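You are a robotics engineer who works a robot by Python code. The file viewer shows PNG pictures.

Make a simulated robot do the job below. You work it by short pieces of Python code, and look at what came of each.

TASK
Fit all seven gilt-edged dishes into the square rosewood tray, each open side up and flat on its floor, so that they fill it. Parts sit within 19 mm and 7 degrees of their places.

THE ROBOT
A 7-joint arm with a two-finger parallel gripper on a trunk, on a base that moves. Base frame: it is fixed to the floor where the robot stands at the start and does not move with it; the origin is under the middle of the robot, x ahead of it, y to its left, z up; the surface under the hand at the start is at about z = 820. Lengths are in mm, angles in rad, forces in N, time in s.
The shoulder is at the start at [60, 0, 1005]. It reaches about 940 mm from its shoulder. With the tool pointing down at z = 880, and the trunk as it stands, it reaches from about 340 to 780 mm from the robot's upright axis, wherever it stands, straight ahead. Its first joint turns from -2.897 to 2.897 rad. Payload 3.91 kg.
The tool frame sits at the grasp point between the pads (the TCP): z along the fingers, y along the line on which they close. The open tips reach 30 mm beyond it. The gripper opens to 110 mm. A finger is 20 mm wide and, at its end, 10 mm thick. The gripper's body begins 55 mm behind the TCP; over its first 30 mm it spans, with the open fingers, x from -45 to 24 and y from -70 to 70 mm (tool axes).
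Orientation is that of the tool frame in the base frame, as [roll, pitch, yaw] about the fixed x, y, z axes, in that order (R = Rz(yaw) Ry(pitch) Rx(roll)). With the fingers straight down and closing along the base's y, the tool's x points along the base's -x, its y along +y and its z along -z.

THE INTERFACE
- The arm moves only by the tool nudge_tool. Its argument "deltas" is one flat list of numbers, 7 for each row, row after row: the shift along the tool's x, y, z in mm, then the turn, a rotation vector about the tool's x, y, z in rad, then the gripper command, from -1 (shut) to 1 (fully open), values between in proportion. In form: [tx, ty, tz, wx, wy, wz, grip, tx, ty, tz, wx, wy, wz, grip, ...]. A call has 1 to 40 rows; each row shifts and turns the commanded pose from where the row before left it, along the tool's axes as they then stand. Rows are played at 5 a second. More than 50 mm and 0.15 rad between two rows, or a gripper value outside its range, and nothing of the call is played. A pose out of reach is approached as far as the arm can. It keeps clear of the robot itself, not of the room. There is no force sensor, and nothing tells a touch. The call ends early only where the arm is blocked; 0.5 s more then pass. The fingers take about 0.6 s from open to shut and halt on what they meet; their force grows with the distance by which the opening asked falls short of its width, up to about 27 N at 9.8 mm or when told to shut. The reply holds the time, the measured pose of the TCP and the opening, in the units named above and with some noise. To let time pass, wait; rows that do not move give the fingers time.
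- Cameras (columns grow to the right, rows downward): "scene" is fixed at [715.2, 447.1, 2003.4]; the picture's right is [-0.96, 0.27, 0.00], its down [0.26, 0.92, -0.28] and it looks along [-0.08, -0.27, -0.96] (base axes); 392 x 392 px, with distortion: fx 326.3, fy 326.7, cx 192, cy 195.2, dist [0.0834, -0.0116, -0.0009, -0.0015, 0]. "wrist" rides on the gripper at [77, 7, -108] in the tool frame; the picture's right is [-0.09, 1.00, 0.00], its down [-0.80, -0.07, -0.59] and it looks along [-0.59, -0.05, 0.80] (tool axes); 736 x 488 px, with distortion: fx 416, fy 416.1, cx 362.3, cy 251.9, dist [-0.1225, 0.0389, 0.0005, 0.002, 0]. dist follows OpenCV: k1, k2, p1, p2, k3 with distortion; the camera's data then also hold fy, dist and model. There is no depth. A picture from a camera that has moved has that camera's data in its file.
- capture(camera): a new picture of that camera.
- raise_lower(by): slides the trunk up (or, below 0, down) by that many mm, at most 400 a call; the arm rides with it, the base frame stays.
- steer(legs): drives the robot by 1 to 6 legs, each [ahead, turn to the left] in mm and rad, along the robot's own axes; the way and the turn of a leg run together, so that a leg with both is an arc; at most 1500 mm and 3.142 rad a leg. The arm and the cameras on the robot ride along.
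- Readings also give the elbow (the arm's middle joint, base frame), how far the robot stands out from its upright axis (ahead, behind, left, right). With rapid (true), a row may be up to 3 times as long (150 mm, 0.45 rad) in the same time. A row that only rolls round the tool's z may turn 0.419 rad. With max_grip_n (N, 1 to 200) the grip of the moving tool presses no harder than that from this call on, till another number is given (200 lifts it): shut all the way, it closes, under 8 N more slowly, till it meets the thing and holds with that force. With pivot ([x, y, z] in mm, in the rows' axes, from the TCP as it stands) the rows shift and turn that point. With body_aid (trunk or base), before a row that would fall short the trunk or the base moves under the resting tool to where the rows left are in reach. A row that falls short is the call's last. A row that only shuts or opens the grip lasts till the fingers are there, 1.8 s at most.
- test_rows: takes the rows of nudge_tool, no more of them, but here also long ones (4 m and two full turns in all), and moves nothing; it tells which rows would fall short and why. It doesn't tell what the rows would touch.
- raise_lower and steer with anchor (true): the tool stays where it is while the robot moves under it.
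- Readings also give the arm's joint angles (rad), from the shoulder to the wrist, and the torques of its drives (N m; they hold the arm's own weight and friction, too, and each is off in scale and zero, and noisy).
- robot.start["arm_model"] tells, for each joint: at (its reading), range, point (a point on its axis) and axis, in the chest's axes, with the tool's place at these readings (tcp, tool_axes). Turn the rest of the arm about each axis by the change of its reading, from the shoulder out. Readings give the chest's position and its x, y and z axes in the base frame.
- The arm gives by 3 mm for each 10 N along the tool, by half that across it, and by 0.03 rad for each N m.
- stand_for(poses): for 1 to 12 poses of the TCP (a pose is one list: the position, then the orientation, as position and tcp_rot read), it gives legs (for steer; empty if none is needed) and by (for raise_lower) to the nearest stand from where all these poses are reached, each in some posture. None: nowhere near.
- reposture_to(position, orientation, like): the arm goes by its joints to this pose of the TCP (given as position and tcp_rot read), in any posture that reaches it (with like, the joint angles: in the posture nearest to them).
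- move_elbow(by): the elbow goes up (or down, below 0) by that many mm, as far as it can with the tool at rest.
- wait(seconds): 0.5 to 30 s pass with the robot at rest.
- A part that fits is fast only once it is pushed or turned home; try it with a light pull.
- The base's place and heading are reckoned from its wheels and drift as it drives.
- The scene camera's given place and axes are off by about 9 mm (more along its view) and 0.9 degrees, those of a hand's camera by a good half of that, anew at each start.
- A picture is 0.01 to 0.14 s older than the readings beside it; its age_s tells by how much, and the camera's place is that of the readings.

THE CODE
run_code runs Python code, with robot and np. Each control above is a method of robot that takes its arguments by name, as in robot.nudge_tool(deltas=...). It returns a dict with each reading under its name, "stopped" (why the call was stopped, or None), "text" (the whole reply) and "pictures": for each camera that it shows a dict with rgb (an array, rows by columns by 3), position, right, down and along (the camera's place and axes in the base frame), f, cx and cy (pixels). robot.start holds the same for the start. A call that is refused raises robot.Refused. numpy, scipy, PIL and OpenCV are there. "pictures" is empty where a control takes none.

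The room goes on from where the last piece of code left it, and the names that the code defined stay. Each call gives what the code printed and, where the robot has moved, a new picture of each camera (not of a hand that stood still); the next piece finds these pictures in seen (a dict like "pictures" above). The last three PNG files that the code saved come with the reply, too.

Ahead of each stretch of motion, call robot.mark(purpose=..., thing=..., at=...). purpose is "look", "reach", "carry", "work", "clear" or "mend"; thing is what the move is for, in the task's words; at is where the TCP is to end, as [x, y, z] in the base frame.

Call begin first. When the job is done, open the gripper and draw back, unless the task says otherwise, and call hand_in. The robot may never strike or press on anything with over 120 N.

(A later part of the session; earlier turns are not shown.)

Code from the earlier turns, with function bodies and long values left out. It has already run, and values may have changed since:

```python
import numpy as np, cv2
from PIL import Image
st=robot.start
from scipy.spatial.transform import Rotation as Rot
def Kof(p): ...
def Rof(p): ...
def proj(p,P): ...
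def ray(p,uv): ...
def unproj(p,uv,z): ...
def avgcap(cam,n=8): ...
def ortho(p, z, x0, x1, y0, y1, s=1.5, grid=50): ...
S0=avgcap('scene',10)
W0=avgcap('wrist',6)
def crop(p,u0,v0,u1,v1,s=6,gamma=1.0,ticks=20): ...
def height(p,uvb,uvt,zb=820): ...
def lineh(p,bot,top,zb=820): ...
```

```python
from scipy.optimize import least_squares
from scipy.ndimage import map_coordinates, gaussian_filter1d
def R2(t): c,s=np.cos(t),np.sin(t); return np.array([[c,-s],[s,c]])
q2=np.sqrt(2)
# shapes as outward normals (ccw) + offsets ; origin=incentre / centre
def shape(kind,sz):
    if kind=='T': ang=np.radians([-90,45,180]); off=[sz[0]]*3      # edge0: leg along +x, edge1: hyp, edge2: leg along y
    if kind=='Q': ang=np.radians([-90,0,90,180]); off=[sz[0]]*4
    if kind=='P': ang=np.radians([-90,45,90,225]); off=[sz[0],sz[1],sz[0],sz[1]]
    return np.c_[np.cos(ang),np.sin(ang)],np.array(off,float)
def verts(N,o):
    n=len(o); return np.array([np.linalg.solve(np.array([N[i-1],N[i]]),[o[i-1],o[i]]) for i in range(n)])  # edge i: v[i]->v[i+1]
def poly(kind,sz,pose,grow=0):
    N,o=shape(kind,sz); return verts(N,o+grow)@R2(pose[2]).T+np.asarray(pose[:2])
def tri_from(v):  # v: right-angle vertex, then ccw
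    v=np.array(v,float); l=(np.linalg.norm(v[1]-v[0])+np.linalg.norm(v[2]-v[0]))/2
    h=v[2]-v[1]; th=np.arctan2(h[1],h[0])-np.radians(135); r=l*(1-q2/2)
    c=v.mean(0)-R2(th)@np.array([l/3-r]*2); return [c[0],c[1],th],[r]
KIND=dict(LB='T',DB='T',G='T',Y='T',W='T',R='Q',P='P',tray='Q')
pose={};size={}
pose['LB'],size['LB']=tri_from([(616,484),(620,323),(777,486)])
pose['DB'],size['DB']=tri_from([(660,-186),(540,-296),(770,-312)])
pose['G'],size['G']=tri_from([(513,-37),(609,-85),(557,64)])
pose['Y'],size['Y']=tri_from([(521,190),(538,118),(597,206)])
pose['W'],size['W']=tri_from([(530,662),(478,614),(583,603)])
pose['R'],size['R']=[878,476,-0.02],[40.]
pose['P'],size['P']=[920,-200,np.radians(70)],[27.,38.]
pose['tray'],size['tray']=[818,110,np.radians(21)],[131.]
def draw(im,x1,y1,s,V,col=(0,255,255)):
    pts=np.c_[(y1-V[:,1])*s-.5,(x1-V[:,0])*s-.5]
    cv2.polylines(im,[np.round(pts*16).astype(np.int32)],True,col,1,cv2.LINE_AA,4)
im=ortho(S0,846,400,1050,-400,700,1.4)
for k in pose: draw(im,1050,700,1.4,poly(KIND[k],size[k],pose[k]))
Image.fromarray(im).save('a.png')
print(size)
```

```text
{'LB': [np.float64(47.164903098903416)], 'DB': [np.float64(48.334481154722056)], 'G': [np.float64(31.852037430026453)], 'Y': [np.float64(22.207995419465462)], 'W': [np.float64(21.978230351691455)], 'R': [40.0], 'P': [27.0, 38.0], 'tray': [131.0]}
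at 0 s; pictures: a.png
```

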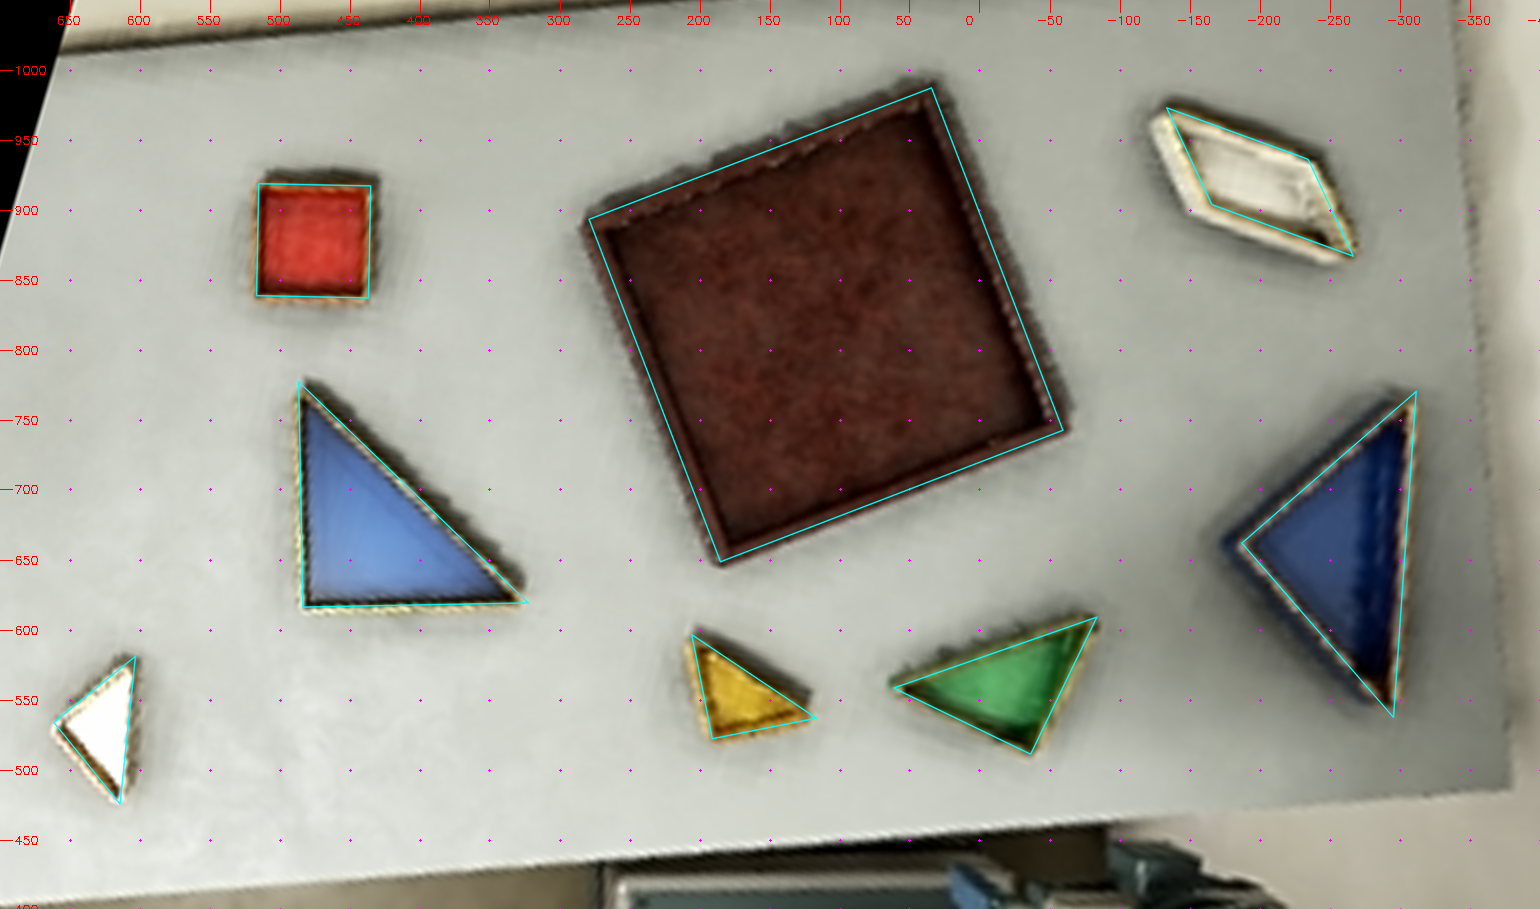

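```python
import itertools
AM=st['arm_model']; 
def fk(q):
    R=np.eye(3); t=np.zeros(3); pts=[]
    for i in range(7):
        ax=np.array(AM['axis'][i]); ax/=np.linalg.norm(ax); pt=np.array(AM['point'][i])
        pts.append(R@pt+t)
        Ri=Rot.from_rotvec(ax*(q[i]-AM['at'][i])).as_matrix()
        t=R@(pt-Ri@pt)+t; R=R@Ri
    return R@np.array(AM['tcp'])+t, R@np.array(AM['tool_axes']).T, np.array(pts)
for j4 in (0.035,0.2,0.4,0.6,0.8,2.4,2.565):
    q=list(AM['at']); q[3]=j4; p=fk(q)[2]; print(j4,np.linalg.norm(p[5]-p[1]).round())
pose_s={k:list(v) for k,v in pose.items()}
def corr(xy): 
    xy=np.array(xy[:2]); return np.array([492,0])+(xy-np.array([513,-37]))*0.98@R2(-0.012).T
for k in pose: pose[k]=list(corr(pose_s[k]))+[pose_s[k][2]-0.012]; print(k,np.round(pose[k],2))
a0=59.
# slots in tray frame (units a, centred): vertex lists in the order of shape() vertices
SL={'L2':[(2,2),(4,4),(0,4)],'L1':[(2,2),(4,0),(4,4)],'M':[(0,0),(2,0),(0,2)],'S1':[(1,3),(0,4),(0,2)],'S2':[(2,2),(1,1),(3,1)],
    'Q':[(1,1),(2,2),(1,3),(0,2)],'P':[(2,0),(4,0),(3,1),(1,1)]}
def slotpose(s,kind,a,sym=0):
    V=(np.array(SL[s],float)-2)*a; V=np.roll(V,-sym,0)
    e=V[1]-V[0]; th=np.arctan2(e[1],e[0])
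    if kind=='T': r=np.linalg.norm(e)*(1-q2/2); c=V[0]+R2(th)@[r,r]
    else: c=V.mean(0)
    return np.array([c[0],c[1],th])
def comp(A,B): return np.r_[np.asarray(A[:2])+R2(A[2])@np.asarray(B[:2]),A[2]+B[2]]
def inv(A): return np.r_[-R2(-A[2])@np.asarray(A[:2]),-A[2]]
def wrap(t): return (t+np.pi)%(2*np.pi)-np.pi
def grip_local(k,e,frac):
    V=poly(KIND[k],size[k],[0,0,0]); A,B=V[e],V[(e+1)%len(V)]; g=A+(B-A)*frac; d=B-A
    return np.r_[g,np.arctan2(d[1],d[0])]
SH=np.array([260,135.])
def options(k,s,rot,edges):
    T=np.array(pose['tray'])+[0,0,rot*np.pi/2]; out=[]
    for sym in {'T':[0],'Q':[0,1,2,3],'P':[0,2]}[KIND[k]]:
        sp=comp(T,slotpose(s,KIND[k],a0,sym))
        for es in edges:
            n=len(SL[s]); e=(es-sym)%n
            fr={'T':[.36,.5,.64][e%3],'Q':.5,'P':.5}[KIND[k]]
            g=grip_local(k,e,fr)
            for fl in (0,np.pi):
                A=comp(pose[k],g+[0,0,fl]);B=comp(sp,g+[0,0,fl]); o=[]
                for X in (A,B):
                    az=np.arctan2(*(X[:2]-SH)[::-1]); j7=wrap(az-(X[2]-np.pi)); o.append((X[0],X[1],az-j7,j7,np.linalg.norm(X[:2]-SH)))
                if max(abs(o[0][3]),abs(o[1][3]))<2.5 and max(o[0][4],o[1][4])<700: out.append((k,s,sym,e,fl,o[0],o[1]))
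    return out
def cst(A,B):
    d=np.hypot(A[0]-B[0],A[1]-B[1])/200; r=abs(A[2]-B[2])/0.6; return max(d,r)+.3*r+.1*abs(B[3])**2
res=[]
for rot in range(4):
  for La,Lb in (('LB','DB'),('DB','LB')):
    for Sa,Sb in (('Y','W'),('W','Y')):
      for first in (0,1):
        seq=[(La,'L2',[0,2]),(Lb,'L1',[0])] if first==0 else [(Lb,'L1',[0,2]),(La,'L2',[2])]
        seq+=[(Sa,'S1',[2]),('R','Q',[0,3]),(Sb,'S2',[1]),('P','P',[3]),('G','M',[0,2])]
        best=[(0,[],(660,200,0,0,0))]
        for k,s,ed in seq:
            nb=[]
            for o in options(k,s,rot,ed):
                c,pth,_=min(((b[0]+cst(b[2],o[5]),b[1],0) for b in best),key=lambda x:x[0])
                nb.append((c+cst(o[5],o[6]),pth+[o],o[6]))
            best=nb
            if not best: break
        if best: b=min(best,key=lambda x:x[0]); res.append((b[0],rot,b[1]))
res.sort(key=lambda x:x[0])
for c,rot,pth in res[:5]:
    print(round(c,1),rot)
    for o in pth: print('  ',o[:4],round(o[4],1),np.round(o[5],2),np.round(o[6],2))
print([(round(r[0],1),r[1]) for r in res])
```

```text
0.035 731.0
0.2 734.0
0.4 730.0
0.6 720.0
0.8 702.0
2.4 336.0
2.565 281.0
LB [645.91 463.09  -1.56]
DB [ 630.86 -215.57   -2.44]
G [ 5.3216e+02  1.4820e+01 -4.6000e-01]
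Y [529.17 206.1   -1.39]
W [517.27 653.99  -2.47]
R [ 8.5571e+02  4.9841e+02 -3.0000e-02]
P [ 888.91 -164.51    1.21]
tray [7.9261e+02 1.4046e+02 3.5000e-01]
38.3 3
   ('LB', 'L2', 0, 2) 0 [6.5640e+02 5.1032e+02 1.0000e-02 7.5000e-01 5.4589e+02] [819.09 193.98   1.14  -1.03 562.19]
   ('DB', 'L1', 0, 0) 0 [ 591.13 -185.89    0.7    -1.47  461.11] [768.06  85.76   1.14  -1.24 510.44]
   ('W', 'S1', 0, 2) 3.1 [537.64 663.67   2.24  -1.15 597.14] [ 8.0170e+02  2.3082e+02 -4.3000e-01  6.1000e-01  5.5011e+02]
   ('R', 'Q', 0, 0) 3.1 [ 8.5443e+02  4.5843e+02 -3.0000e-02  5.3000e-01  6.7672e+02] [ 7.5542e+02  1.5945e+02 -4.3000e-01  4.8000e-01  4.9602e+02]
   ('Y', 'S2', 0, 1) 3.1 [547.46 193.51   0.97  -0.77 293.36] [739.37 120.76  -1.22   1.19 479.58]
   ('P', 'P', 2, 1) 0 [ 9.0790e+02 -1.1424e+02  4.2000e-01 -7.9000e-01  6.9419e+02] [701.2  132.47   1.14  -1.15 441.2 ]
   ('G', 'M', 0, 2) 0 [506.89  35.55   1.11  -1.49 266.17] [ 6.8118e+02  2.2215e+02  3.5000e-01 -1.5000e-01  4.3010e+02]
38.5 3
   ('DB', 'L1', 0, 2) 0 [ 6.7487e+02 -1.9273e+02 -8.7000e-01  2.0000e-01  5.2870e+02] [ 8.4685e+02  1.1493e+02 -4.3000e-01  4.0000e-01  5.8720e+02]
   ('LB', 'L2', 0, 2) 0 [6.5640e+02 5.1032e+02 1.0000e-02 7.5000e-01 5.4589e+02] [819.09 193.98   1.14  -1.03 562.19]
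   ('W', 'S1', 0, 2) 3.1 [537.64 663.67   2.24  -1.15 597.14] [ 8.0170e+02  2.3082e+02 -4.3000e-01  6.1000e-01  5.5011e+02]
   ('R', 'Q', 0, 0) 3.1 [ 8.5443e+02  4.5843e+02 -3.0000e-02  5.3000e-01  6.7672e+02] [ 7.5542e+02  1.5945e+02 -4.3000e-01  4.8000e-01  4.9602e+02]
   ('Y', 'S2', 0, 1) 3.1 [547.46 193.51   0.97  -0.77 293.36] [739.37 120.76  -1.22   1.19 479.58]
   ('P', 'P', 2, 1) 0 [ 9.0790e+02 -1.1424e+02  4.2000e-01 -7.9000e-01  6.9419e+02] [701.2  132.47   1.14  -1.15 441.2 ]
   ('G', 'M', 0, 2) 0 [506.89  35.55   1.11  -1.49 266.17] [ 6.8118e+02  2.2215e+02  3.5000e-01 -1.5000e-01  4.3010e+02]
39.6 3
   ('LB', 'L1', 0, 2) 0 [6.5640e+02 5.1032e+02 1.0000e-02 7.5000e-01 5.4589e+02] [ 8.4612e+02  1.1398e+02 -4.3000e-01  4.0000e-01  5.8650e+02]
   ('DB', 'L2', 0, 2) 0 [ 6.7487e+02 -1.9273e+02 -8.7000e-01  2.0000e-01  5.2870e+02] [818.14 194.71   1.14  -1.03 561.32]
   ('W', 'S1', 0, 2) 3.1 [537.64 663.67   2.24  -1.15 597.14] [ 8.0170e+02  2.3082e+02 -4.3000e-01  6.1000e-01  5.5011e+02]
   ('R', 'Q', 0, 0) 3.1 [ 8.5443e+02  4.5843e+02 -3.0000e-02  5.3000e-01  6.7672e+02] [ 7.5542e+02  1.5945e+02 -4.3000e-01  4.8000e-01  4.9602e+02]
   ('Y', 'S2', 0, 1) 3.1 [547.46 193.51   0.97  -0.77 293.36] [739.37 120.76  -1.22   1.19 479.58]
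   ('P', 'P', 2, 1) 0 [ 9.0790e+02 -1.1424e+02  4.2000e-01 -7.9000e-01  6.9419e+02] [701.2  132.47   1.14  -1.15 441.2 ]
   ('G', 'M', 0, 2) 0 [506.89  35.55   1.11  -1.49 266.17] [ 6.8118e+02  2.2215e+02  3.5000e-01 -1.5000e-01  4.3010e+02]
40.3 2
   ('LB', 'L2', 0, 2) 0 [6.5640e+02 5.1032e+02 1.0000e-02 7.5000e-01 5.4589e+02] [ 8.4612e+02  1.1398e+02 -4.3000e-01  4.0000e-01  5.8650e+02]
   ('DB', 'L1', 0, 0) 0 [ 591.13 -185.89    0.7    -1.47  461.11] [ 7.3791e+02  1.6501e+02 -4.3000e-01  4.9000e-01  4.7885e+02]
   ('Y', 'S1', 0, 2) 0 [5.3013e+02 2.2886e+02 1.8000e-01 1.5000e-01 2.8598e+02] [882.78 131.51   1.14  -1.15 622.79]
   ('R', 'Q', 1, 3) 0 [815.73 499.69   1.54  -0.96 664.71] [811.59 177.65   1.14  -1.06 553.24]
   ('W', 'S2', 0, 1) 0 [514.72 632.16   3.03  -1.93 558.62] [ 7.7298e+02  1.9349e+02  3.5000e-01 -2.4000e-01  5.1630e+02]
   ('P', 'P', 2, 1) 0 [ 9.0790e+02 -1.1424e+02  4.2000e-01 -7.9000e-01  6.9419e+02] [ 7.8462e+02  2.3187e+02 -4.3000e-01  6.1000e-01  5.3349e+02]
   ('G', 'M', 0, 2) 0 [506.89  35.55   1.11  -1.49 266.17] [874.3  251.89  -1.22   1.4  625.32]
40.7 3
   ('DB', 'L2', 0, 2) 0 [ 6.7487e+02 -1.9273e+02 -8.7000e-01  2.0000e-01  5.2870e+02] [818.14 194.71   1.14  -1.03 561.32]
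   ('LB', 'L1', 0, 0) 0 [598.82 451.96   1.58  -0.83 463.96] [769.23  85.52   1.14  -1.24 511.63]
   ('W', 'S1', 0, 2) 3.1 [537.64 663.67   2.24  -1.15 597.14] [ 8.0170e+02  2.3082e+02 -4.3000e-01  6.1000e-01  5.5011e+02]
   ('R', 'Q', 0, 0) 3.1 [ 8.5443e+02  4.5843e+02 -3.0000e-02  5.3000e-01  6.7672e+02] [ 7.5542e+02  1.5945e+02 -4.3000e-01  4.8000e-01  4.9602e+02]
   ('Y', 'S2', 0, 1) 3.1 [547.46 193.51   0.97  -0.77 293.36] [739.37 120.76  -1.22   1.19 479.58]
   ('P', 'P', 2, 1) 0 [ 9.0790e+02 -1.1424e+02  4.2000e-01 -7.9000e-01  6.9419e+02] [701.2  132.47   1.14  -1.15 441.2 ]
   ('G', 'M', 0, 2) 0 [506.89  35.55   1.11  -1.49 266.17] [ 6.8118e+02  2.2215e+02  3.5000e-01 -1.5000e-01  4.3010e+02]
[(np.float64(38.3), 3), (np.float64(38.5), 3), (np.float64(39.6), 3), (np.float64(40.3), 2), (np.float64(40.7), 3), (np.float64(41.1), 2), (np.float64(42.2), 2), (np.float64(42.4), 2), (np.float64(44.8), 2), (np.float64(45.4), 2), (np.float64(46.7), 2), (np.float64(46.7), 2), (np.float64(46.9), 0), (np.float64(48.0), 1), (np.float64(48.2), 1), (np.float64(48.3), 0), (np.float64(49.7), 1), (np.float64(50.3), 1), (np.float64(50.5), 1), (np.float64(51.2), 1), (np.float64(51.7), 0), (np.float64(52.0), 0), (np.float64(53.1), 0), (np.float64(53.4), 0), (np.float64(53.9), 1), (np.float64(54.8), 1)]
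at 0 s; pictures: none, as the robot has not moved
```

```python
def arcs(legs):
    p=np.zeros(3)
    for L,t in legs: p=comp(p,[L*np.sinc(t/np.pi),L*(1-np.cos(t))/t if abs(t)>1e-9 else 0,t])
    return p
r=least_squares(lambda x:arcs([[x[0],x[1]],[x[0],0.15-x[1]]])[:2]-[192,106],[110,.9]).x
legs=[[float(r[0]),float(r[1])],[float(r[0]),float(0.15-r[1])]]; print(legs)
robot.mark(purpose='reach',thing='the gilt-edged dishes and the rosewood tray',at=[634,241,1103])
o=robot.steer(legs=legs); print(o['text'])
```

```text
[[113.20514710169545, 0.93347491533869], [113.20514710169545, -0.78347491533869]]
time: 5.2
position: [632.9, 240.2, 1103.7]
tcp_rot: [-3.141, 0.002, -2.994]
width: 110.0
joint angles: [-0.314, 0.059, -0.15, 1.831, 0.009, 1.251, 0.162]
joint torques: [-0.57, -11.11, 0.98, -7.5, 0.02, -0.12, 0.02]
elbow: [305.3, 133.6, 1380.1]
trunk travel left (down, up): [-450.0, 160.0]
robot x, y, heading: [187.2, 106.7, 0.15]
stands out: [503.0, 255.0, 258.0, 258.0]
chest position: [189.6, 104.4, 1004.8]
chest axes: [[0.989, 0.1479, 0.0001], [-0.1479, 0.989, -0.0001], [-0.0001, 0.0001, 1.0]]
at 5 s; pictures: scene, wrist
```

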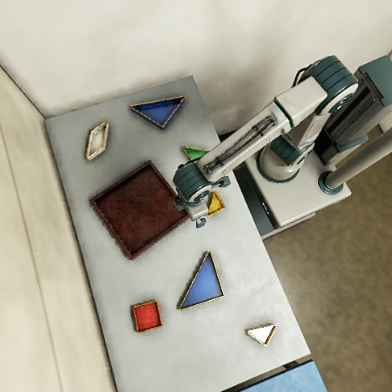

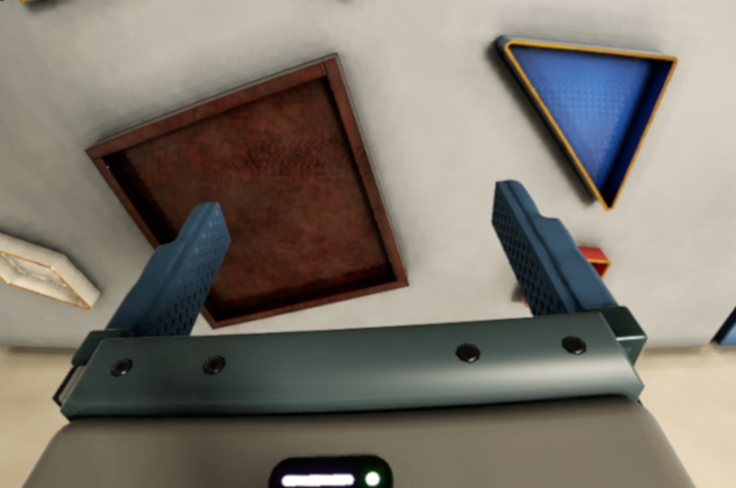

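```python
def Rt(rpy): return Rot.from_euler('xyz',rpy).as_matrix()
VIEWS=[]
def snap(n=6,tag=''):
    os_=[robot.capture(camera='wrist') for i in range(n)]
    ps=[o['pictures']['wrist'] for o in os_]
    p=dict(ps[-1]); p['rgb']=np.mean([q['rgb'].astype(np.float32) for q in ps],0)
    for k in ('position','right','down','along'): p[k]=np.mean([q[k] for q in ps],0)
    p['tcp']=np.mean([o['position'] for o in os_],0); p['Rt']=Rot.from_euler('xyz',[o['tcp_rot'] for o in os_]).mean().as_matrix()
    p['sd']=np.std([o['position'] for o in os_],0); p['width']=np.mean([o['width'] for o in os_]); p['tag']=tag; p['q']=os_[-1]['joint angles']; p['time']=os_[-1]['time']
    p['tau']=np.mean([o['joint torques'] for o in os_],0)
    p['chest']=os_[-1]['chest position']
    VIEWS.append(p); return p
W1=snap(8,'after drive')
print(W1['tcp'],W1['sd'],W1['time'],W1['Rt'].T@(W1['position']-W1['tcp']),Rof(W1)@W1['Rt'])
im=ortho(W1,846,560,1010,-250,560,1.9)
for k in pose: draw(im,1010,560,1.9,poly(KIND[k],size[k],pose[k]))
Image.fromarray(im).save('a.png')
Image.fromarray(crop(W1,75,40,425,340,4.2,0.55)).save('b.png')
Image.fromarray(crop(W1,480,20,700,300,5,0.8)).save('c.png')
```

```text
Traceback (most recent call last):
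  File "code8", line 14, in <module>
    W1=snap(8,'after drive')
  File "code8", line 9, in snap
    p['tcp']=np.mean([o['position'] for o in os_],0); p['Rt']=Rot.from_euler('xyz',[o['tcp_rot'] for o in os_]).mean().as_matrix()
                      ~^^^^^^^^^^^^
KeyError: 'position'
at 5 s; pictures: none, as the robot has not moved
```

```python
c=robot.capture(camera='wrist'); print(c.keys(), c['text']); print({k:v for k,v in c['pictures']['wrist'].items() if k!='rgb'})
for i in range(4):
    c=robot.capture(camera='wrist')['pictures']['wrist']; print(c['position'],c['along'],c['right'])
p=st['pictures']['wrist']; R=Rt(st['tcp_rot']); print(R.T@(p['position']-st['position']),Rof(p)@R)
p=seen['wrist']; R=Rt(o['tcp_rot']); print(R.T@(p['position']-o['position']),Rof(p)@R)
```

```text
dict_keys(['stopped', 'text', 'taken', 'pictures']) taken
{'position': array([ 555.8,  234.4, 1211.7]), 'right': array([-5.950e-02,  9.982e-01, -8.000e-04]), 'down': array([0.8025, 0.0482, 0.5946]), 'along': array([ 0.5937,  0.0347, -0.804 ]), 'f': 416.0, 'cx': 362.3, 'cy': 251.9, 'fy': 416.1, 'dist': array([-0.1225,  0.0389,  0.0005,  0.002 ,  0.    ]), 'model': 'radial', 'age_s': 0.051}
[ 555.8  234.4 1211.7] [ 0.5937  0.0347 -0.804 ] [-5.950e-02  9.982e-01 -8.000e-04]
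[ 555.8  234.4 1211.7] [ 0.5937  0.0347 -0.804 ] [-5.950e-02  9.982e-01 -8.000e-04]
[ 555.8  234.4 1211.7] [ 0.5937  0.0347 -0.804 ] [-5.950e-02  9.982e-01 -8.000e-04]
[ 555.8  234.4 1211.7] [ 0.5937  0.0347 -0.804 ] [-5.950e-02  9.982e-01 -8.000e-04]
[  76.72094648    7.95066364 -108.41080812] [[-8.66862388e-02  9.96235240e-01  9.17611418e-04]
 [-8.00527495e-01 -6.91086428e-02 -5.95298013e-01]
 [-5.92993444e-01 -5.23387189e-02  8.03504470e-01]]
[  76.89854462    5.53708353 -108.15731386] [[-8.79979621e-02  9.96120586e-01  3.70455412e-04]
 [-8.02087270e-01 -7.06363875e-02 -5.93014765e-01]
 [-5.90688048e-01 -5.24812284e-02  8.05191500e-01]]
at 5 s; pictures: none, as the robot has not moved
```

```python
_p=st['pictures']['wrist']; _R=np.array(AM['tool_axes']).T
U_,_,V_=np.linalg.svd(_R); _R=U_@V_
RM=Rof(_p)@_R; TM=np.array([76.8,7.0,-108.3]); print(RM)
def toolpose(p):
    R=Rof(p).T@RM; return p['position']-R@TM,R
VIEWS=[]
def snap(n=6,tag=''):
    p=avgcap('wrist',n); p['tcp'],p['Rt']=toolpose(p); p['tag']=tag; p['width']=LAST['width']; p['read']={k:v for k,v in LAST.items() if k not in('pictures','text')}
    VIEWS.append(p); return p
LAST=o
W0['tcp'],W0['Rt']=toolpose(W0); W0['width']=110.; W0['tag']='start'; VIEWS.append(W0)
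W1=snap(8,'after drive'); print(W1['tcp'],Rot.from_matrix(W1['Rt']).as_euler('xyz'))
im=ortho(W1,846,560,1010,-250,560,1.9)
for k in pose: draw(im,1010,560,1.9,poly(KIND[k],size[k],pose[k]))
Image.fromarray(im).save('a.png')
Image.fromarray(crop(W1,75,40,425,340,4.2,0.55)).save('b.png')
Image.fromarray(crop(W1,480,20,700,300,5,0.8)).save('c.png')
```

```text
[[-8.81738018e-02  9.96105032e-01 -3.83140036e-04]
 [-8.01016814e-01 -7.11334992e-02 -5.94400614e-01]
 [-5.92112696e-01 -5.21036603e-02  8.04168989e-01]]
[ 632.83600594  238.65939435 1103.42515828] [-3.14040084e+00  2.17918444e-04 -2.99382505e+00]
at 5 s; pictures: a.png, b.png, c.png
```

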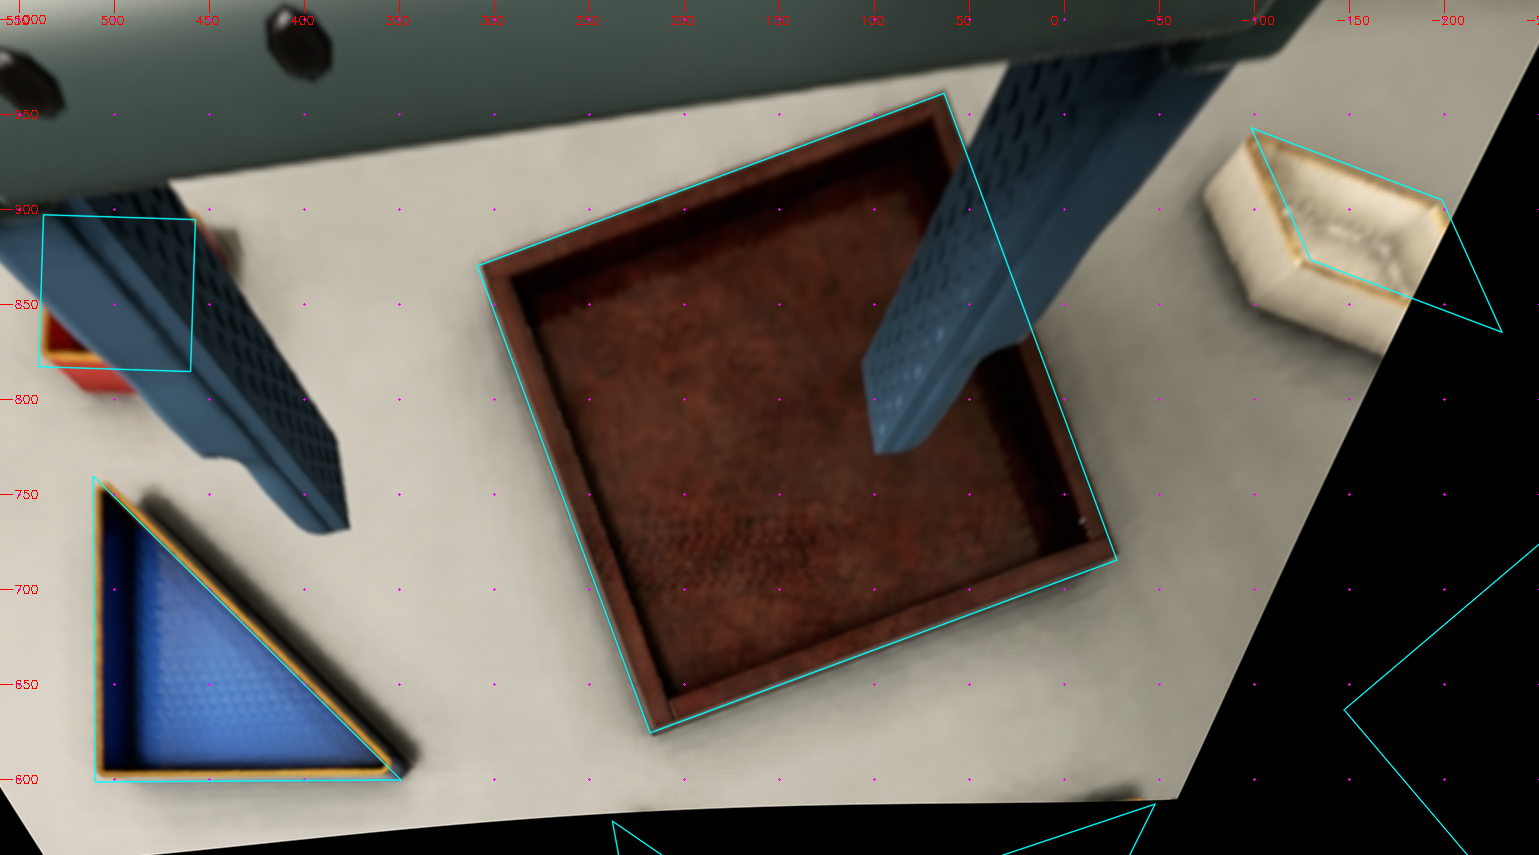

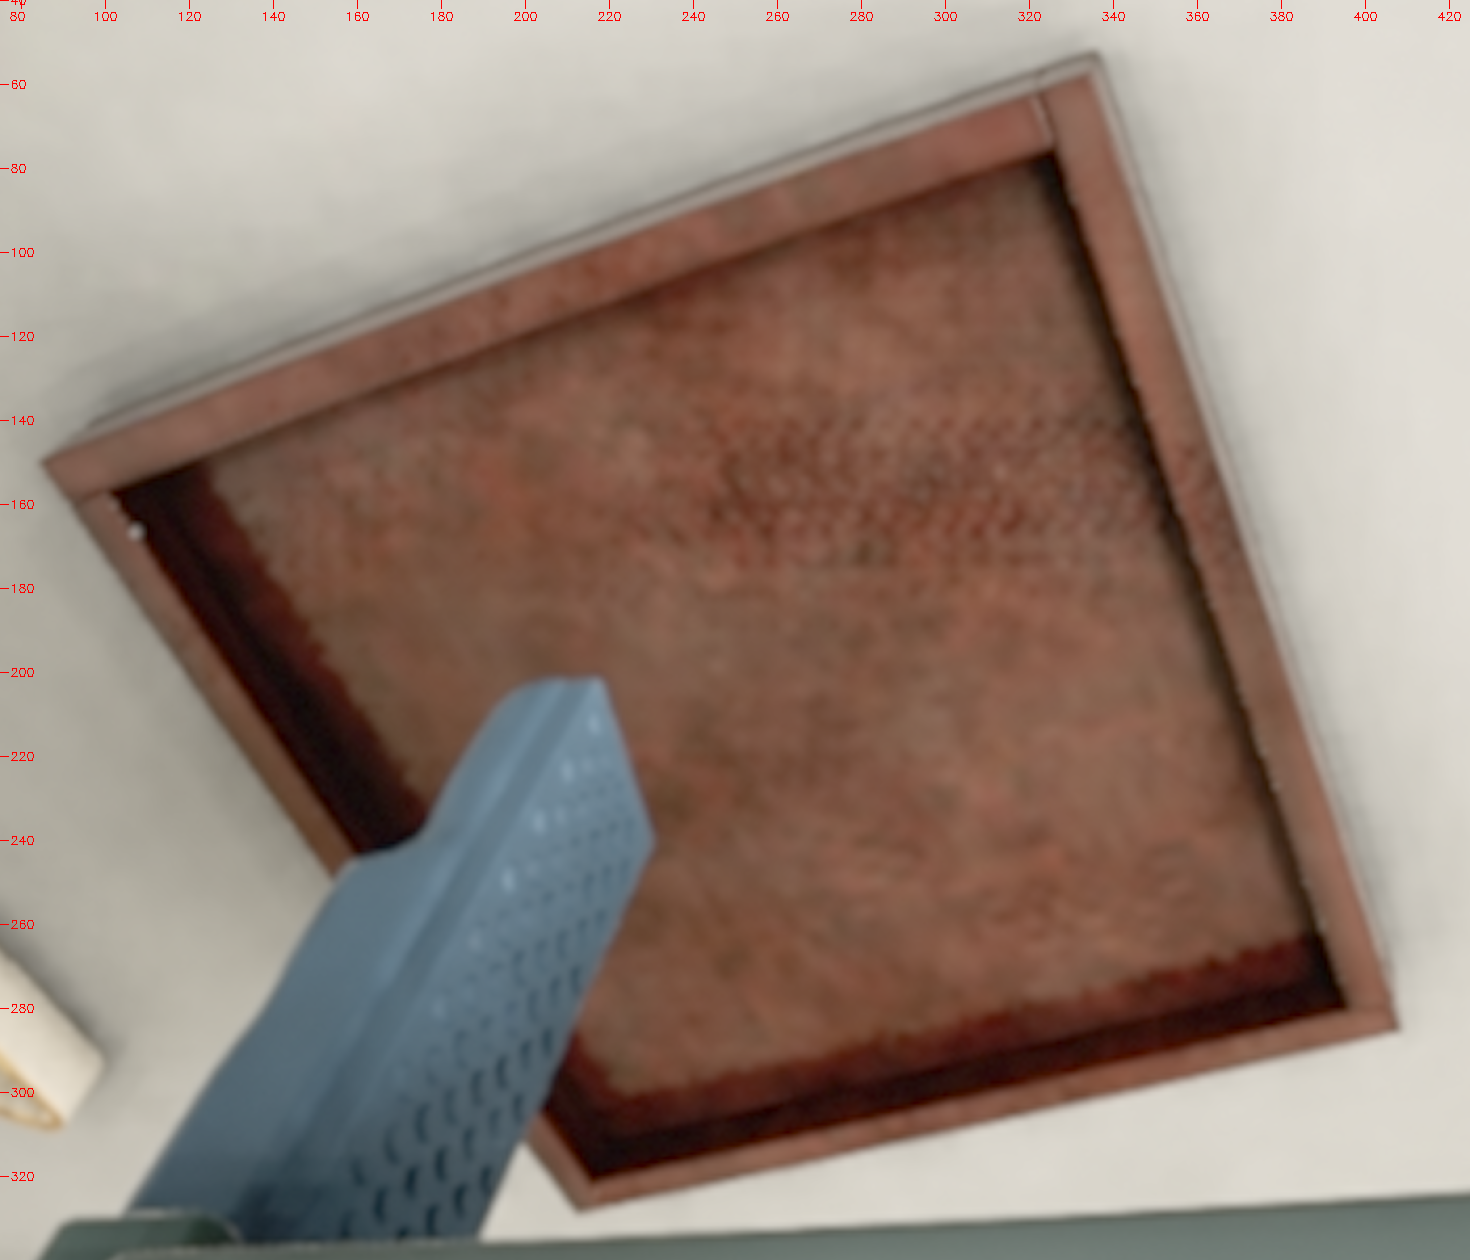

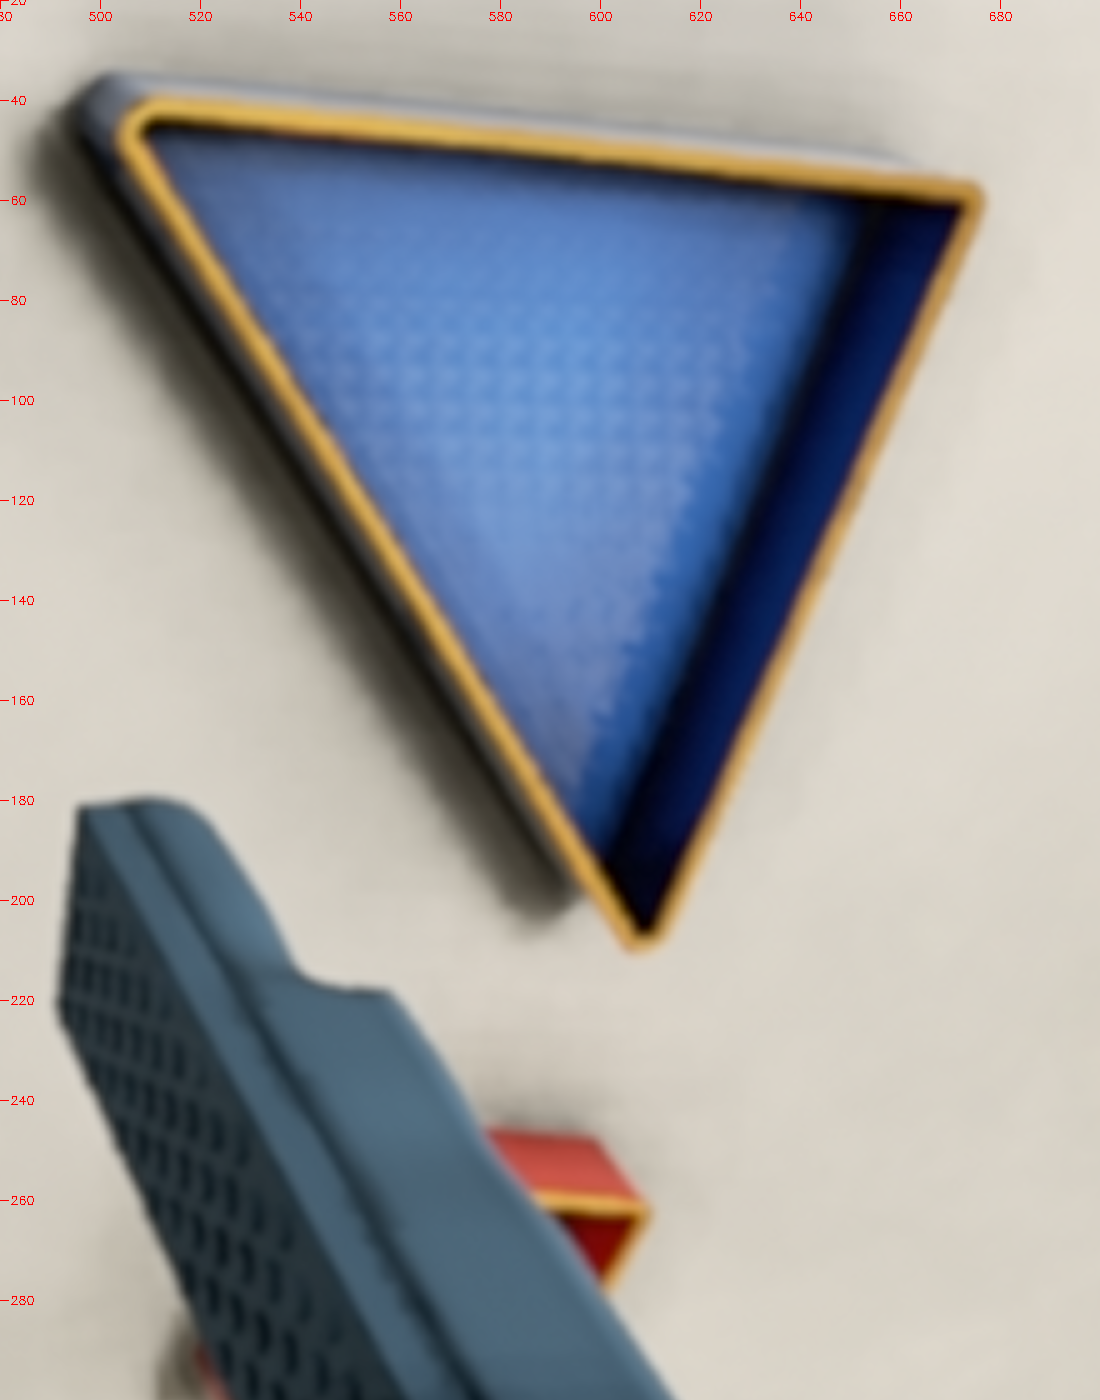

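```python
from scipy.spatial import ConvexHull
PAR={'he':np.zeros(6),'odo':np.zeros(3),'zr':np.array([848.]),'zin':np.array([854.]),'zt':np.array([844.]),'to':np.array([131.]),'ti':np.array([119.])}
for k in pose:
    PAR['p_'+k]=np.array(pose[k],float)
    if k!='tray': PAR['s_'+k]=np.array(size[k],float)*0.96
PAR['p_LB']=np.array([648.,461,-1.56])
def cam(v,P=None):
    P=P or PAR; t,R=v['tcp'].copy(),v['Rt']
    if v['tag']=='start':
        o=P['odo']; Rz=Rot.from_rotvec([0,0,o[2]/1000]).as_matrix(); t=Rz@(t-[600,100,0])+[600+o[0],100+o[1],0]; R=Rz@R
    dv=P.get('v_%d'%v.get('id',-1))
    if dv is not None: t=t+dv[:3]; R=Rot.from_rotvec(dv[3:]/1000).as_matrix()@R
    h=P['he']; C=t+R@(TM+h[:3]); Rc=RM@Rot.from_rotvec(h[3:]/1000).as_matrix().T@R.T
    q=dict(v); q.update(position=C,right=Rc[0],down=Rc[1],along=Rc[2],T=t,R=R); return q
BODY=np.array([(0,488),(20,470),(50,410),(48,395),(85,326),(135,322),(200,330),(400,320),(530,311),(590,302),(635,302),(652,335),(650,400),(700,488)],np.int32)
def gmask(v):
    c=cam(v); m=np.zeros((488,736),np.uint8); cv2.fillPoly(m,[BODY],1); w=v['width']/2
    for sg in (1,-1):
        for (z0,z1,th,hx) in ((-55,3,19,12.5),(0,31,11,11.5)):
            pts=np.array([[x,sg*y,z] for x in(-hx,hx) for y in(w-1.5,w+th) for z in(z0,z1)])
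            uv=proj(c,pts@c['R'].T+c['T']); cv2.fillConvexPoly(m,np.round(uv[ConvexHull(uv).vertices]).astype(np.int32),1)
    m=cv2.dilate(m,np.ones((7,7),np.uint8)); m[:4]=1;m[-4:]=1;m[:,:4]=1;m[:,-4:]=1
    return m
def objpoly(key,P,c=None):
    # key: 'p_X' on table, 'i_X' in tray, 'h_X' in hand (6 dof), 'to','ti'
    if key in('to','ti'): V=poly('Q',P[key],P['p_tray']); return np.c_[V,np.full(4,P['zt'][0])]
    k=key.split('_')[1]; s=P['s_'+k]; x=P[key]
    if key[0]=='h':
        V=poly(KIND[k],s,x[:3]); Z=x[3]+V@x[4:6]/1000     # frame: tool x, -tool y, up=-tool z
        return np.c_[V[:,0],-V[:,1],-Z]@c['R'].T+c['T']
    V=poly(KIND[k],s,x); return np.c_[V,np.full(len(V),P['zr' if key[0]=='p' else 'zin'][0])]
FEAT=dict(LB=(1,0,-1),DB=(1,0,-1),G=(1,-.35,-.65),R=(0,1,-1),W=(1,0,-1),P=(1,0,-1),Y=(1,-1,0))
def measure(v,key,rng=5.,edges=None,pol=None,step=6,trim=None,extra=None):
    c=cam(v); V=objpoly(key,PAR,c); m=gmask(v); out=[]; n=len(V); im=v['rgb']
    if extra is not None: m=m|extra
    for e in (range(n) if edges is None else edges):
        A,B=V[e],V[(e+1)%n]; L=np.linalg.norm(B-A); d=(B-A)/L; nn=np.array([d[1],-d[0],0]); tr=trim or (14 if key not in('to','ti') else 6)
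        ss=np.arange(tr,L-tr,.25); uv=proj(c,A+ss[:,None]*d); last=None
        for s_,p0 in zip(ss,uv):
            if not(5<p0[0]<730 and 5<p0[1]<482) or m[int(p0[1]),int(p0[0])]: continue
            if last is not None and np.linalg.norm(p0-last)<step: continue
            last=p0; X=A+s_*d; t=proj(c,X+d)-p0; t/=np.linalg.norm(t); pn=proj(c,X+nn)-p0; nv=np.array([t[1],-t[0]]); sc=pn@nv; nv*=np.sign(sc); sc=abs(sc)
            hw=2*sc; Rr=rng+hw+5; r=np.arange(-Rr,Rr,.2); a=np.arange(-2,2.1,1)
            G=p0+r[:,None,None]*nv+a[None,:,None]*t
            gi=np.clip(np.round(G[:,2]).astype(int),0,[735,487]); bad=m[gi[:,1],gi[:,0]]>0
            prof=cv2.remap(im,G[...,0].astype(np.float32),G[...,1].astype(np.float32),cv2.INTER_CUBIC).mean(1)
            if key in('to','ti'):
                f=prof@np.array(pol[e]); g=np.gradient(gaussian_filter1d(f,3),r); g2=np.where(abs(r)<=rng,g,-1e9); i=g2.argmax()
                if g[i]<2.5 or abs(r[i])>rng-.3 or bad[max(i-8,0):i+8].any(): continue
                x=r[i]+.2*.5*(g[i-1]-g[i+1])/(g[i-1]-2*g[i]+g[i+1]); wd=0
            else:
                k=key.split('_')[1]; f=prof@np.array(FEAT[k],float); fs=gaussian_filter1d(f,max(hw*.5,.5)/.2); kk=int((hw+2.2)/.2)
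                sc_=np.where(abs(r)<=rng,fs-np.maximum(np.roll(f,kk),np.roll(f,-kk)),-1e9); i=sc_.argmax()
                if sc_[i]<(6 if k=='Y' else 12) or abs(r[i])>rng-.3 or bad[max(i-kk,0):i+kk].any(): continue
                rr,gg,bb=prof[i]
                if not(rr>gg>bb and rr-bb>30 and gg>.55*rr): continue
                xs=[]
                for sg in(-1,1):
                    seg=f[i::sg][:kk+4]; h=(fs[i]+seg[kk-1:].mean())/2; j=np.argmax(seg<h)
                    if j==0: break
                    xs.append(r[i]+sg*.2*(j-1+(seg[j-1]-h)/(seg[j-1]-seg[j])))
                if len(xs)<2: continue
                x=np.mean(xs); wd=(xs[1]-xs[0])/sc
            p=p0+x*nv; out.append((e,p[0],p[1],wd))
    return np.array(out).reshape(-1,4)
OBS={}
def nrm(v,uv): 
    n=cv2.undistortPointsIter(np.asarray(uv,float).reshape(-1,1,2),Kof(v),np.array(v['dist'],float),None,None,(3,50,1e-9)).reshape(-1,2); return np.c_[n,np.ones(len(n))]
def addobs(v,key,**kw):
    ob=measure(v,key,**kw)
    if len(ob): OBS[(v['id'],key)]=(ob,nrm(v,ob[:,1:3]))
    else: OBS.pop((v['id'],key),None)
    return len(ob)
def resid(vid,key,P,c=None):
    ob,nn=OBS[(vid,key)]; c=c or cam(VIEWS[vid],P); V=objpoly(key,P,c); Rc=np.array([c['right'],c['down'],c['along']])
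    Q=(V-c['position'])@Rc.T; N=np.cross(Q,np.roll(Q,-1,0)); N/=np.linalg.norm(N[:,:2],axis=1)[:,None]
    return 416*np.sum(N[ob[:,0].astype(int)]*nn,1)
PRI={'he':(np.zeros(6),np.array([4,4,4,7,7,7.])),'odo':(np.zeros(3),np.array([4,4,15.]))}
FING=[]  # (tool point, pixel)
def solve(free,keys=None,verbose=True,extra=None):
    keys=keys or list(OBS); x0=np.concatenate([PAR[k] for k in free]); idx=np.cumsum([0]+[len(PAR[k]) for k in free])
    def unpack(x):
        P=dict(PAR); P.update({k:x[idx[i]:idx[i+1]] for i,k in enumerate(free)}); return P
    def fun(x):
        P=unpack(x); cs={}; r=[]
        for vid,key in keys:
            if vid not in cs: cs[vid]=cam(VIEWS[vid],P)
            z=resid(vid,key,P,cs[vid]); ob=OBS[(vid,key)][0]; cnt=np.bincount(ob[:,0].astype(int))[ob[:,0].astype(int)]
            z=np.sign(z)*np.sqrt(2*.5**2*(np.sqrt(1+(z/.5)**2)-1))
            r.append(z/.35*np.sqrt(np.minimum(1,3/cnt)))
        for k in free:
            if k in PRI: r.append((P[k]-PRI[k][0])/PRI[k][1])
        if 'he' in free and FING:
            c=cam(VIEWS[1],P); r.append(((proj(c,np.array([f[0] for f in FING])@c['R'].T+c['T'])-np.array([f[1] for f in FING]))/1.5).ravel())
        if extra: r.append(extra(P))
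        return np.concatenate(r)
    s=least_squares(fun,x0,x_scale='jac',max_nfev=40); PAR.update(unpack(s.x)); cov=np.linalg.pinv(s.jac.T@s.jac); sd=np.sqrt(np.diag(cov))
    if verbose:
        for i,k in enumerate(free):
            if not k.startswith('v_') or verbose>1: print(k,np.round(PAR[k],3),'+-',np.round(sd[idx[i]:idx[i+1]],3))
        print('rms',{kk:(len(OBS[kk][0]),round(float(np.sqrt(np.mean(resid(*kk,PAR)**2))),2)) for kk in keys})
def overlay(v,keys,s=2,box=None,gamma=.8):
    c=cam(v); u0,v0,u1,v1=box or (0,0,736,400); im=crop(v,u0,v0,u1,v1,s,gamma,ticks=50 if box is None else 20); f=lambda uv:np.round(((np.asarray(uv)-[u0,v0])*s-.5)*16).astype(np.int32)
    for key in keys:
        V=objpoly(key,PAR,c)
        for e in range(len(V)):
            uv=proj(c,np.linspace(V[e],V[(e+1)%len(V)],40)); uv=uv[uv[:,0]>-1e3]
            if len(uv)>1: cv2.polylines(im,[f(uv)],False,(0,255,255),1,cv2.LINE_AA,4)
        if (v['id'],key) in OBS:
            for p in OBS[(v['id'],key)][0]: cv2.circle(im,tuple(int(z) for z in f(p[1:3])),24,(255,0,255),-1,cv2.LINE_AA,4)
    return im
for i,v in enumerate(VIEWS): v['id']=i
np.set_printoptions(suppress=True,linewidth=160)
c=cam(W1)
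print(proj(c,np.array([[10,55,30],[-10,55,30],[10,-55,30],[-10,-55,30]])@c['R'].T+c['T']))
Image.fromarray(np.hstack([crop(W0,170,185,250,265,9),crop(W0,475,165,555,245,9)])).save('a.png')
```

```text
[[510.06603607 163.55938901]
 [504.37199344 210.69165332]
 [214.36909968 187.61226932]
 [228.47788485 231.47636138]]
at 5 s; pictures: a.png
```

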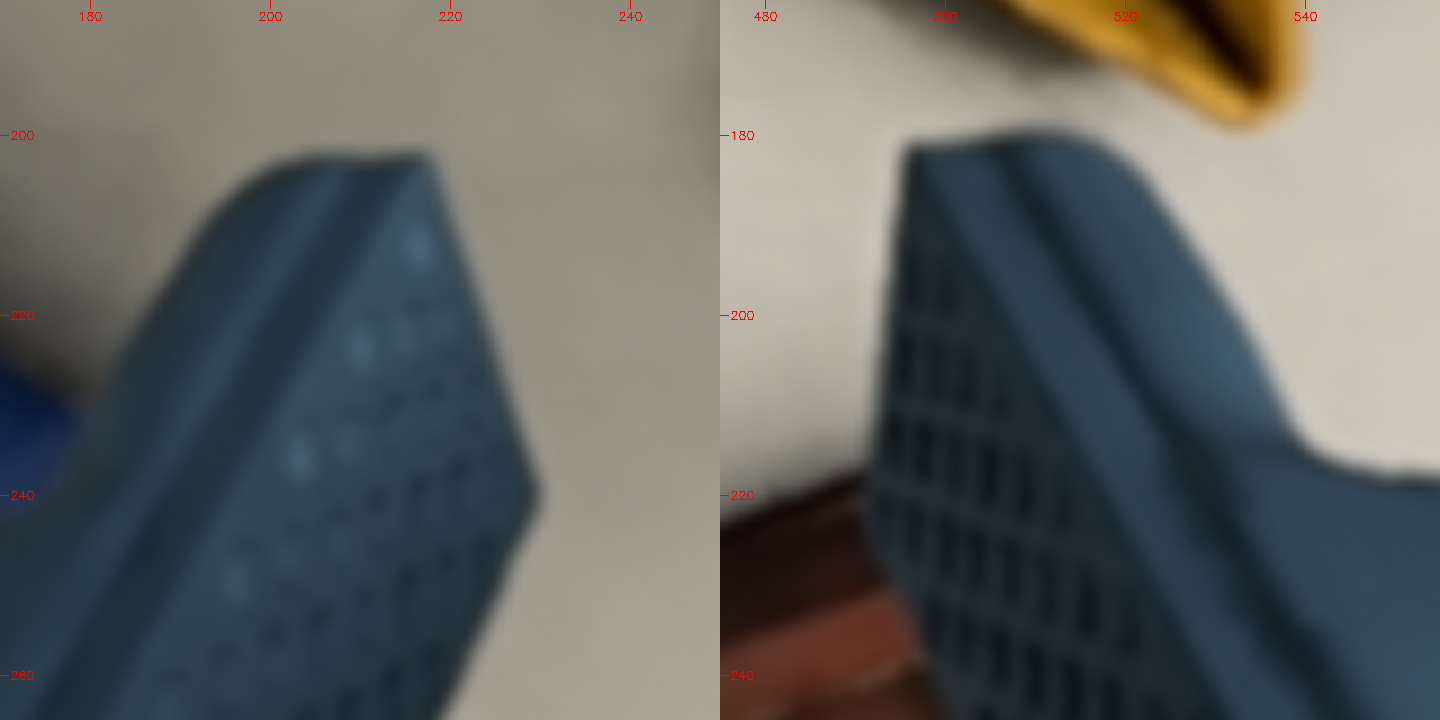

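```python
PAR['fg']=np.array([9.,55,30]); PRI['fg']=(np.array([9.,55,30]),np.array([1.,1.,1.]))
FPIX=np.array([(495.3,181),(490.8,221.5),(217.7,201.8),(230.2,240)])
def fing(P):
    c=cam(VIEWS[1],P); a,b,z=P['fg']; pts=np.array([[a,b,z],[-a,b,z],[a,-b,z],[-a,-b,z]])
    return ((proj(c,pts@c['R'].T+c['T'])-FPIX)/.8).ravel()
solve(['he','fg'],keys=[],extra=fing) if False else None
r=least_squares(lambda x:np.r_[fing({**PAR,'he':x[:6],'fg':x[6:]}),x[:6]/PRI['he'][1],(x[6:]-PRI['fg'][0])/PRI['fg'][1]],np.r_[np.zeros(6),9,55,30]); print(r.x.round(2),r.fun.round(2))
LUM=np.array([.33,.33,.33]); 
# tray edges: 0 = -y side, 1 = far, 2 = +y side, 3 = near
POLo={0:LUM,1:LUM,2:LUM,3:LUM}; POLi={e:(1,0,0) for e in range(4)}
for it in range(2):
    rg=8 if it==0 else 3
    print(addobs(W1,'p_LB',rng=rg),addobs(W1,'to',rng=rg/1.5,pol=POLo),addobs(W1,'ti',rng=3,pol=POLi),addobs(W0,'p_LB',rng=rg),addobs(W0,'p_G',rng=rg),addobs(W0,'p_R',rng=rg),addobs(W0,'p_DB',rng=rg),addobs(W0,'p_Y',rng=rg),addobs(W1,'p_P',rng=rg))
    for k in ('LB','G','R','DB','Y','P'): 
        PRI['s_'+k]=(PAR['s_'+k].copy(),np.full(len(PAR['s_'+k]),3.)); PRI['p_'+k]=(np.array(pose[k]),np.array([15,15,.1]))
    solve(['p_LB','s_LB','p_tray','to','ti','p_G','s_G','p_R','s_R','p_DB','p_Y','s_Y','p_P','odo'],verbose=it==1)
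Image.fromarray(overlay(W0,['p_LB','p_G','p_R','p_DB','p_Y','to','ti'])).save('a.png')
Image.fromarray(overlay(W1,['p_LB','p_P','p_R','to','ti'])).save('b.png')
```

```text
[ 6.75  2.67 -2.68  0.73  2.01 -3.65  9.15 53.85 30.17] [ 0.02 -0.27  0.18 -0.    0.11  0.21 -0.27 -0.    1.69  0.67 -0.67  0.1   0.29 -0.52  0.15 -1.15  0.17]
71 123 79 32 46 0 29 16 18
71 122 115 33 49 0 28 15 18
p_LB [648.643 460.579  -1.563] +- [0.16  0.164 0.002]
s_LB [46.118] +- [0.088]
p_tray [795.912 138.449   0.359] +- [0.123 0.126 0.001]
to [131.175] +- [0.116]
ti [119.555] +- [0.123]
p_G [534.604  15.781  -0.461] +- [1.398 0.677 0.005]
s_G [31.503] +- [0.118]
p_R [855.707 498.412  -0.032] +- [15.  15.   0.1]
s_R [38.4] +- [3.]
p_DB [ 631.693 -205.578   -2.43 ] +- [2.21  0.582 0.007]
p_Y [530.961 203.635  -1.366] +- [0.813 0.675 0.012]
s_Y [20.76] +- [0.154]
p_P [ 885.914 -154.521    1.188] +- [0.418 0.641 0.013]
odo [-0.879  2.631  0.539] +- [1.091 0.471 3.503]
rms {(1, 'p_LB'): (71, 0.1), (1, 'to'): (122, 0.17), (1, 'ti'): (115, 0.34), (0, 'p_LB'): (33, 0.19), (0, 'p_G'): (49, 0.13), (0, 'p_DB'): (28, 0.09), (0, 'p_Y'): (15, 0.17), (1, 'p_P'): (18, 0.2)}
at 5 s; pictures: a.png, b.png
```

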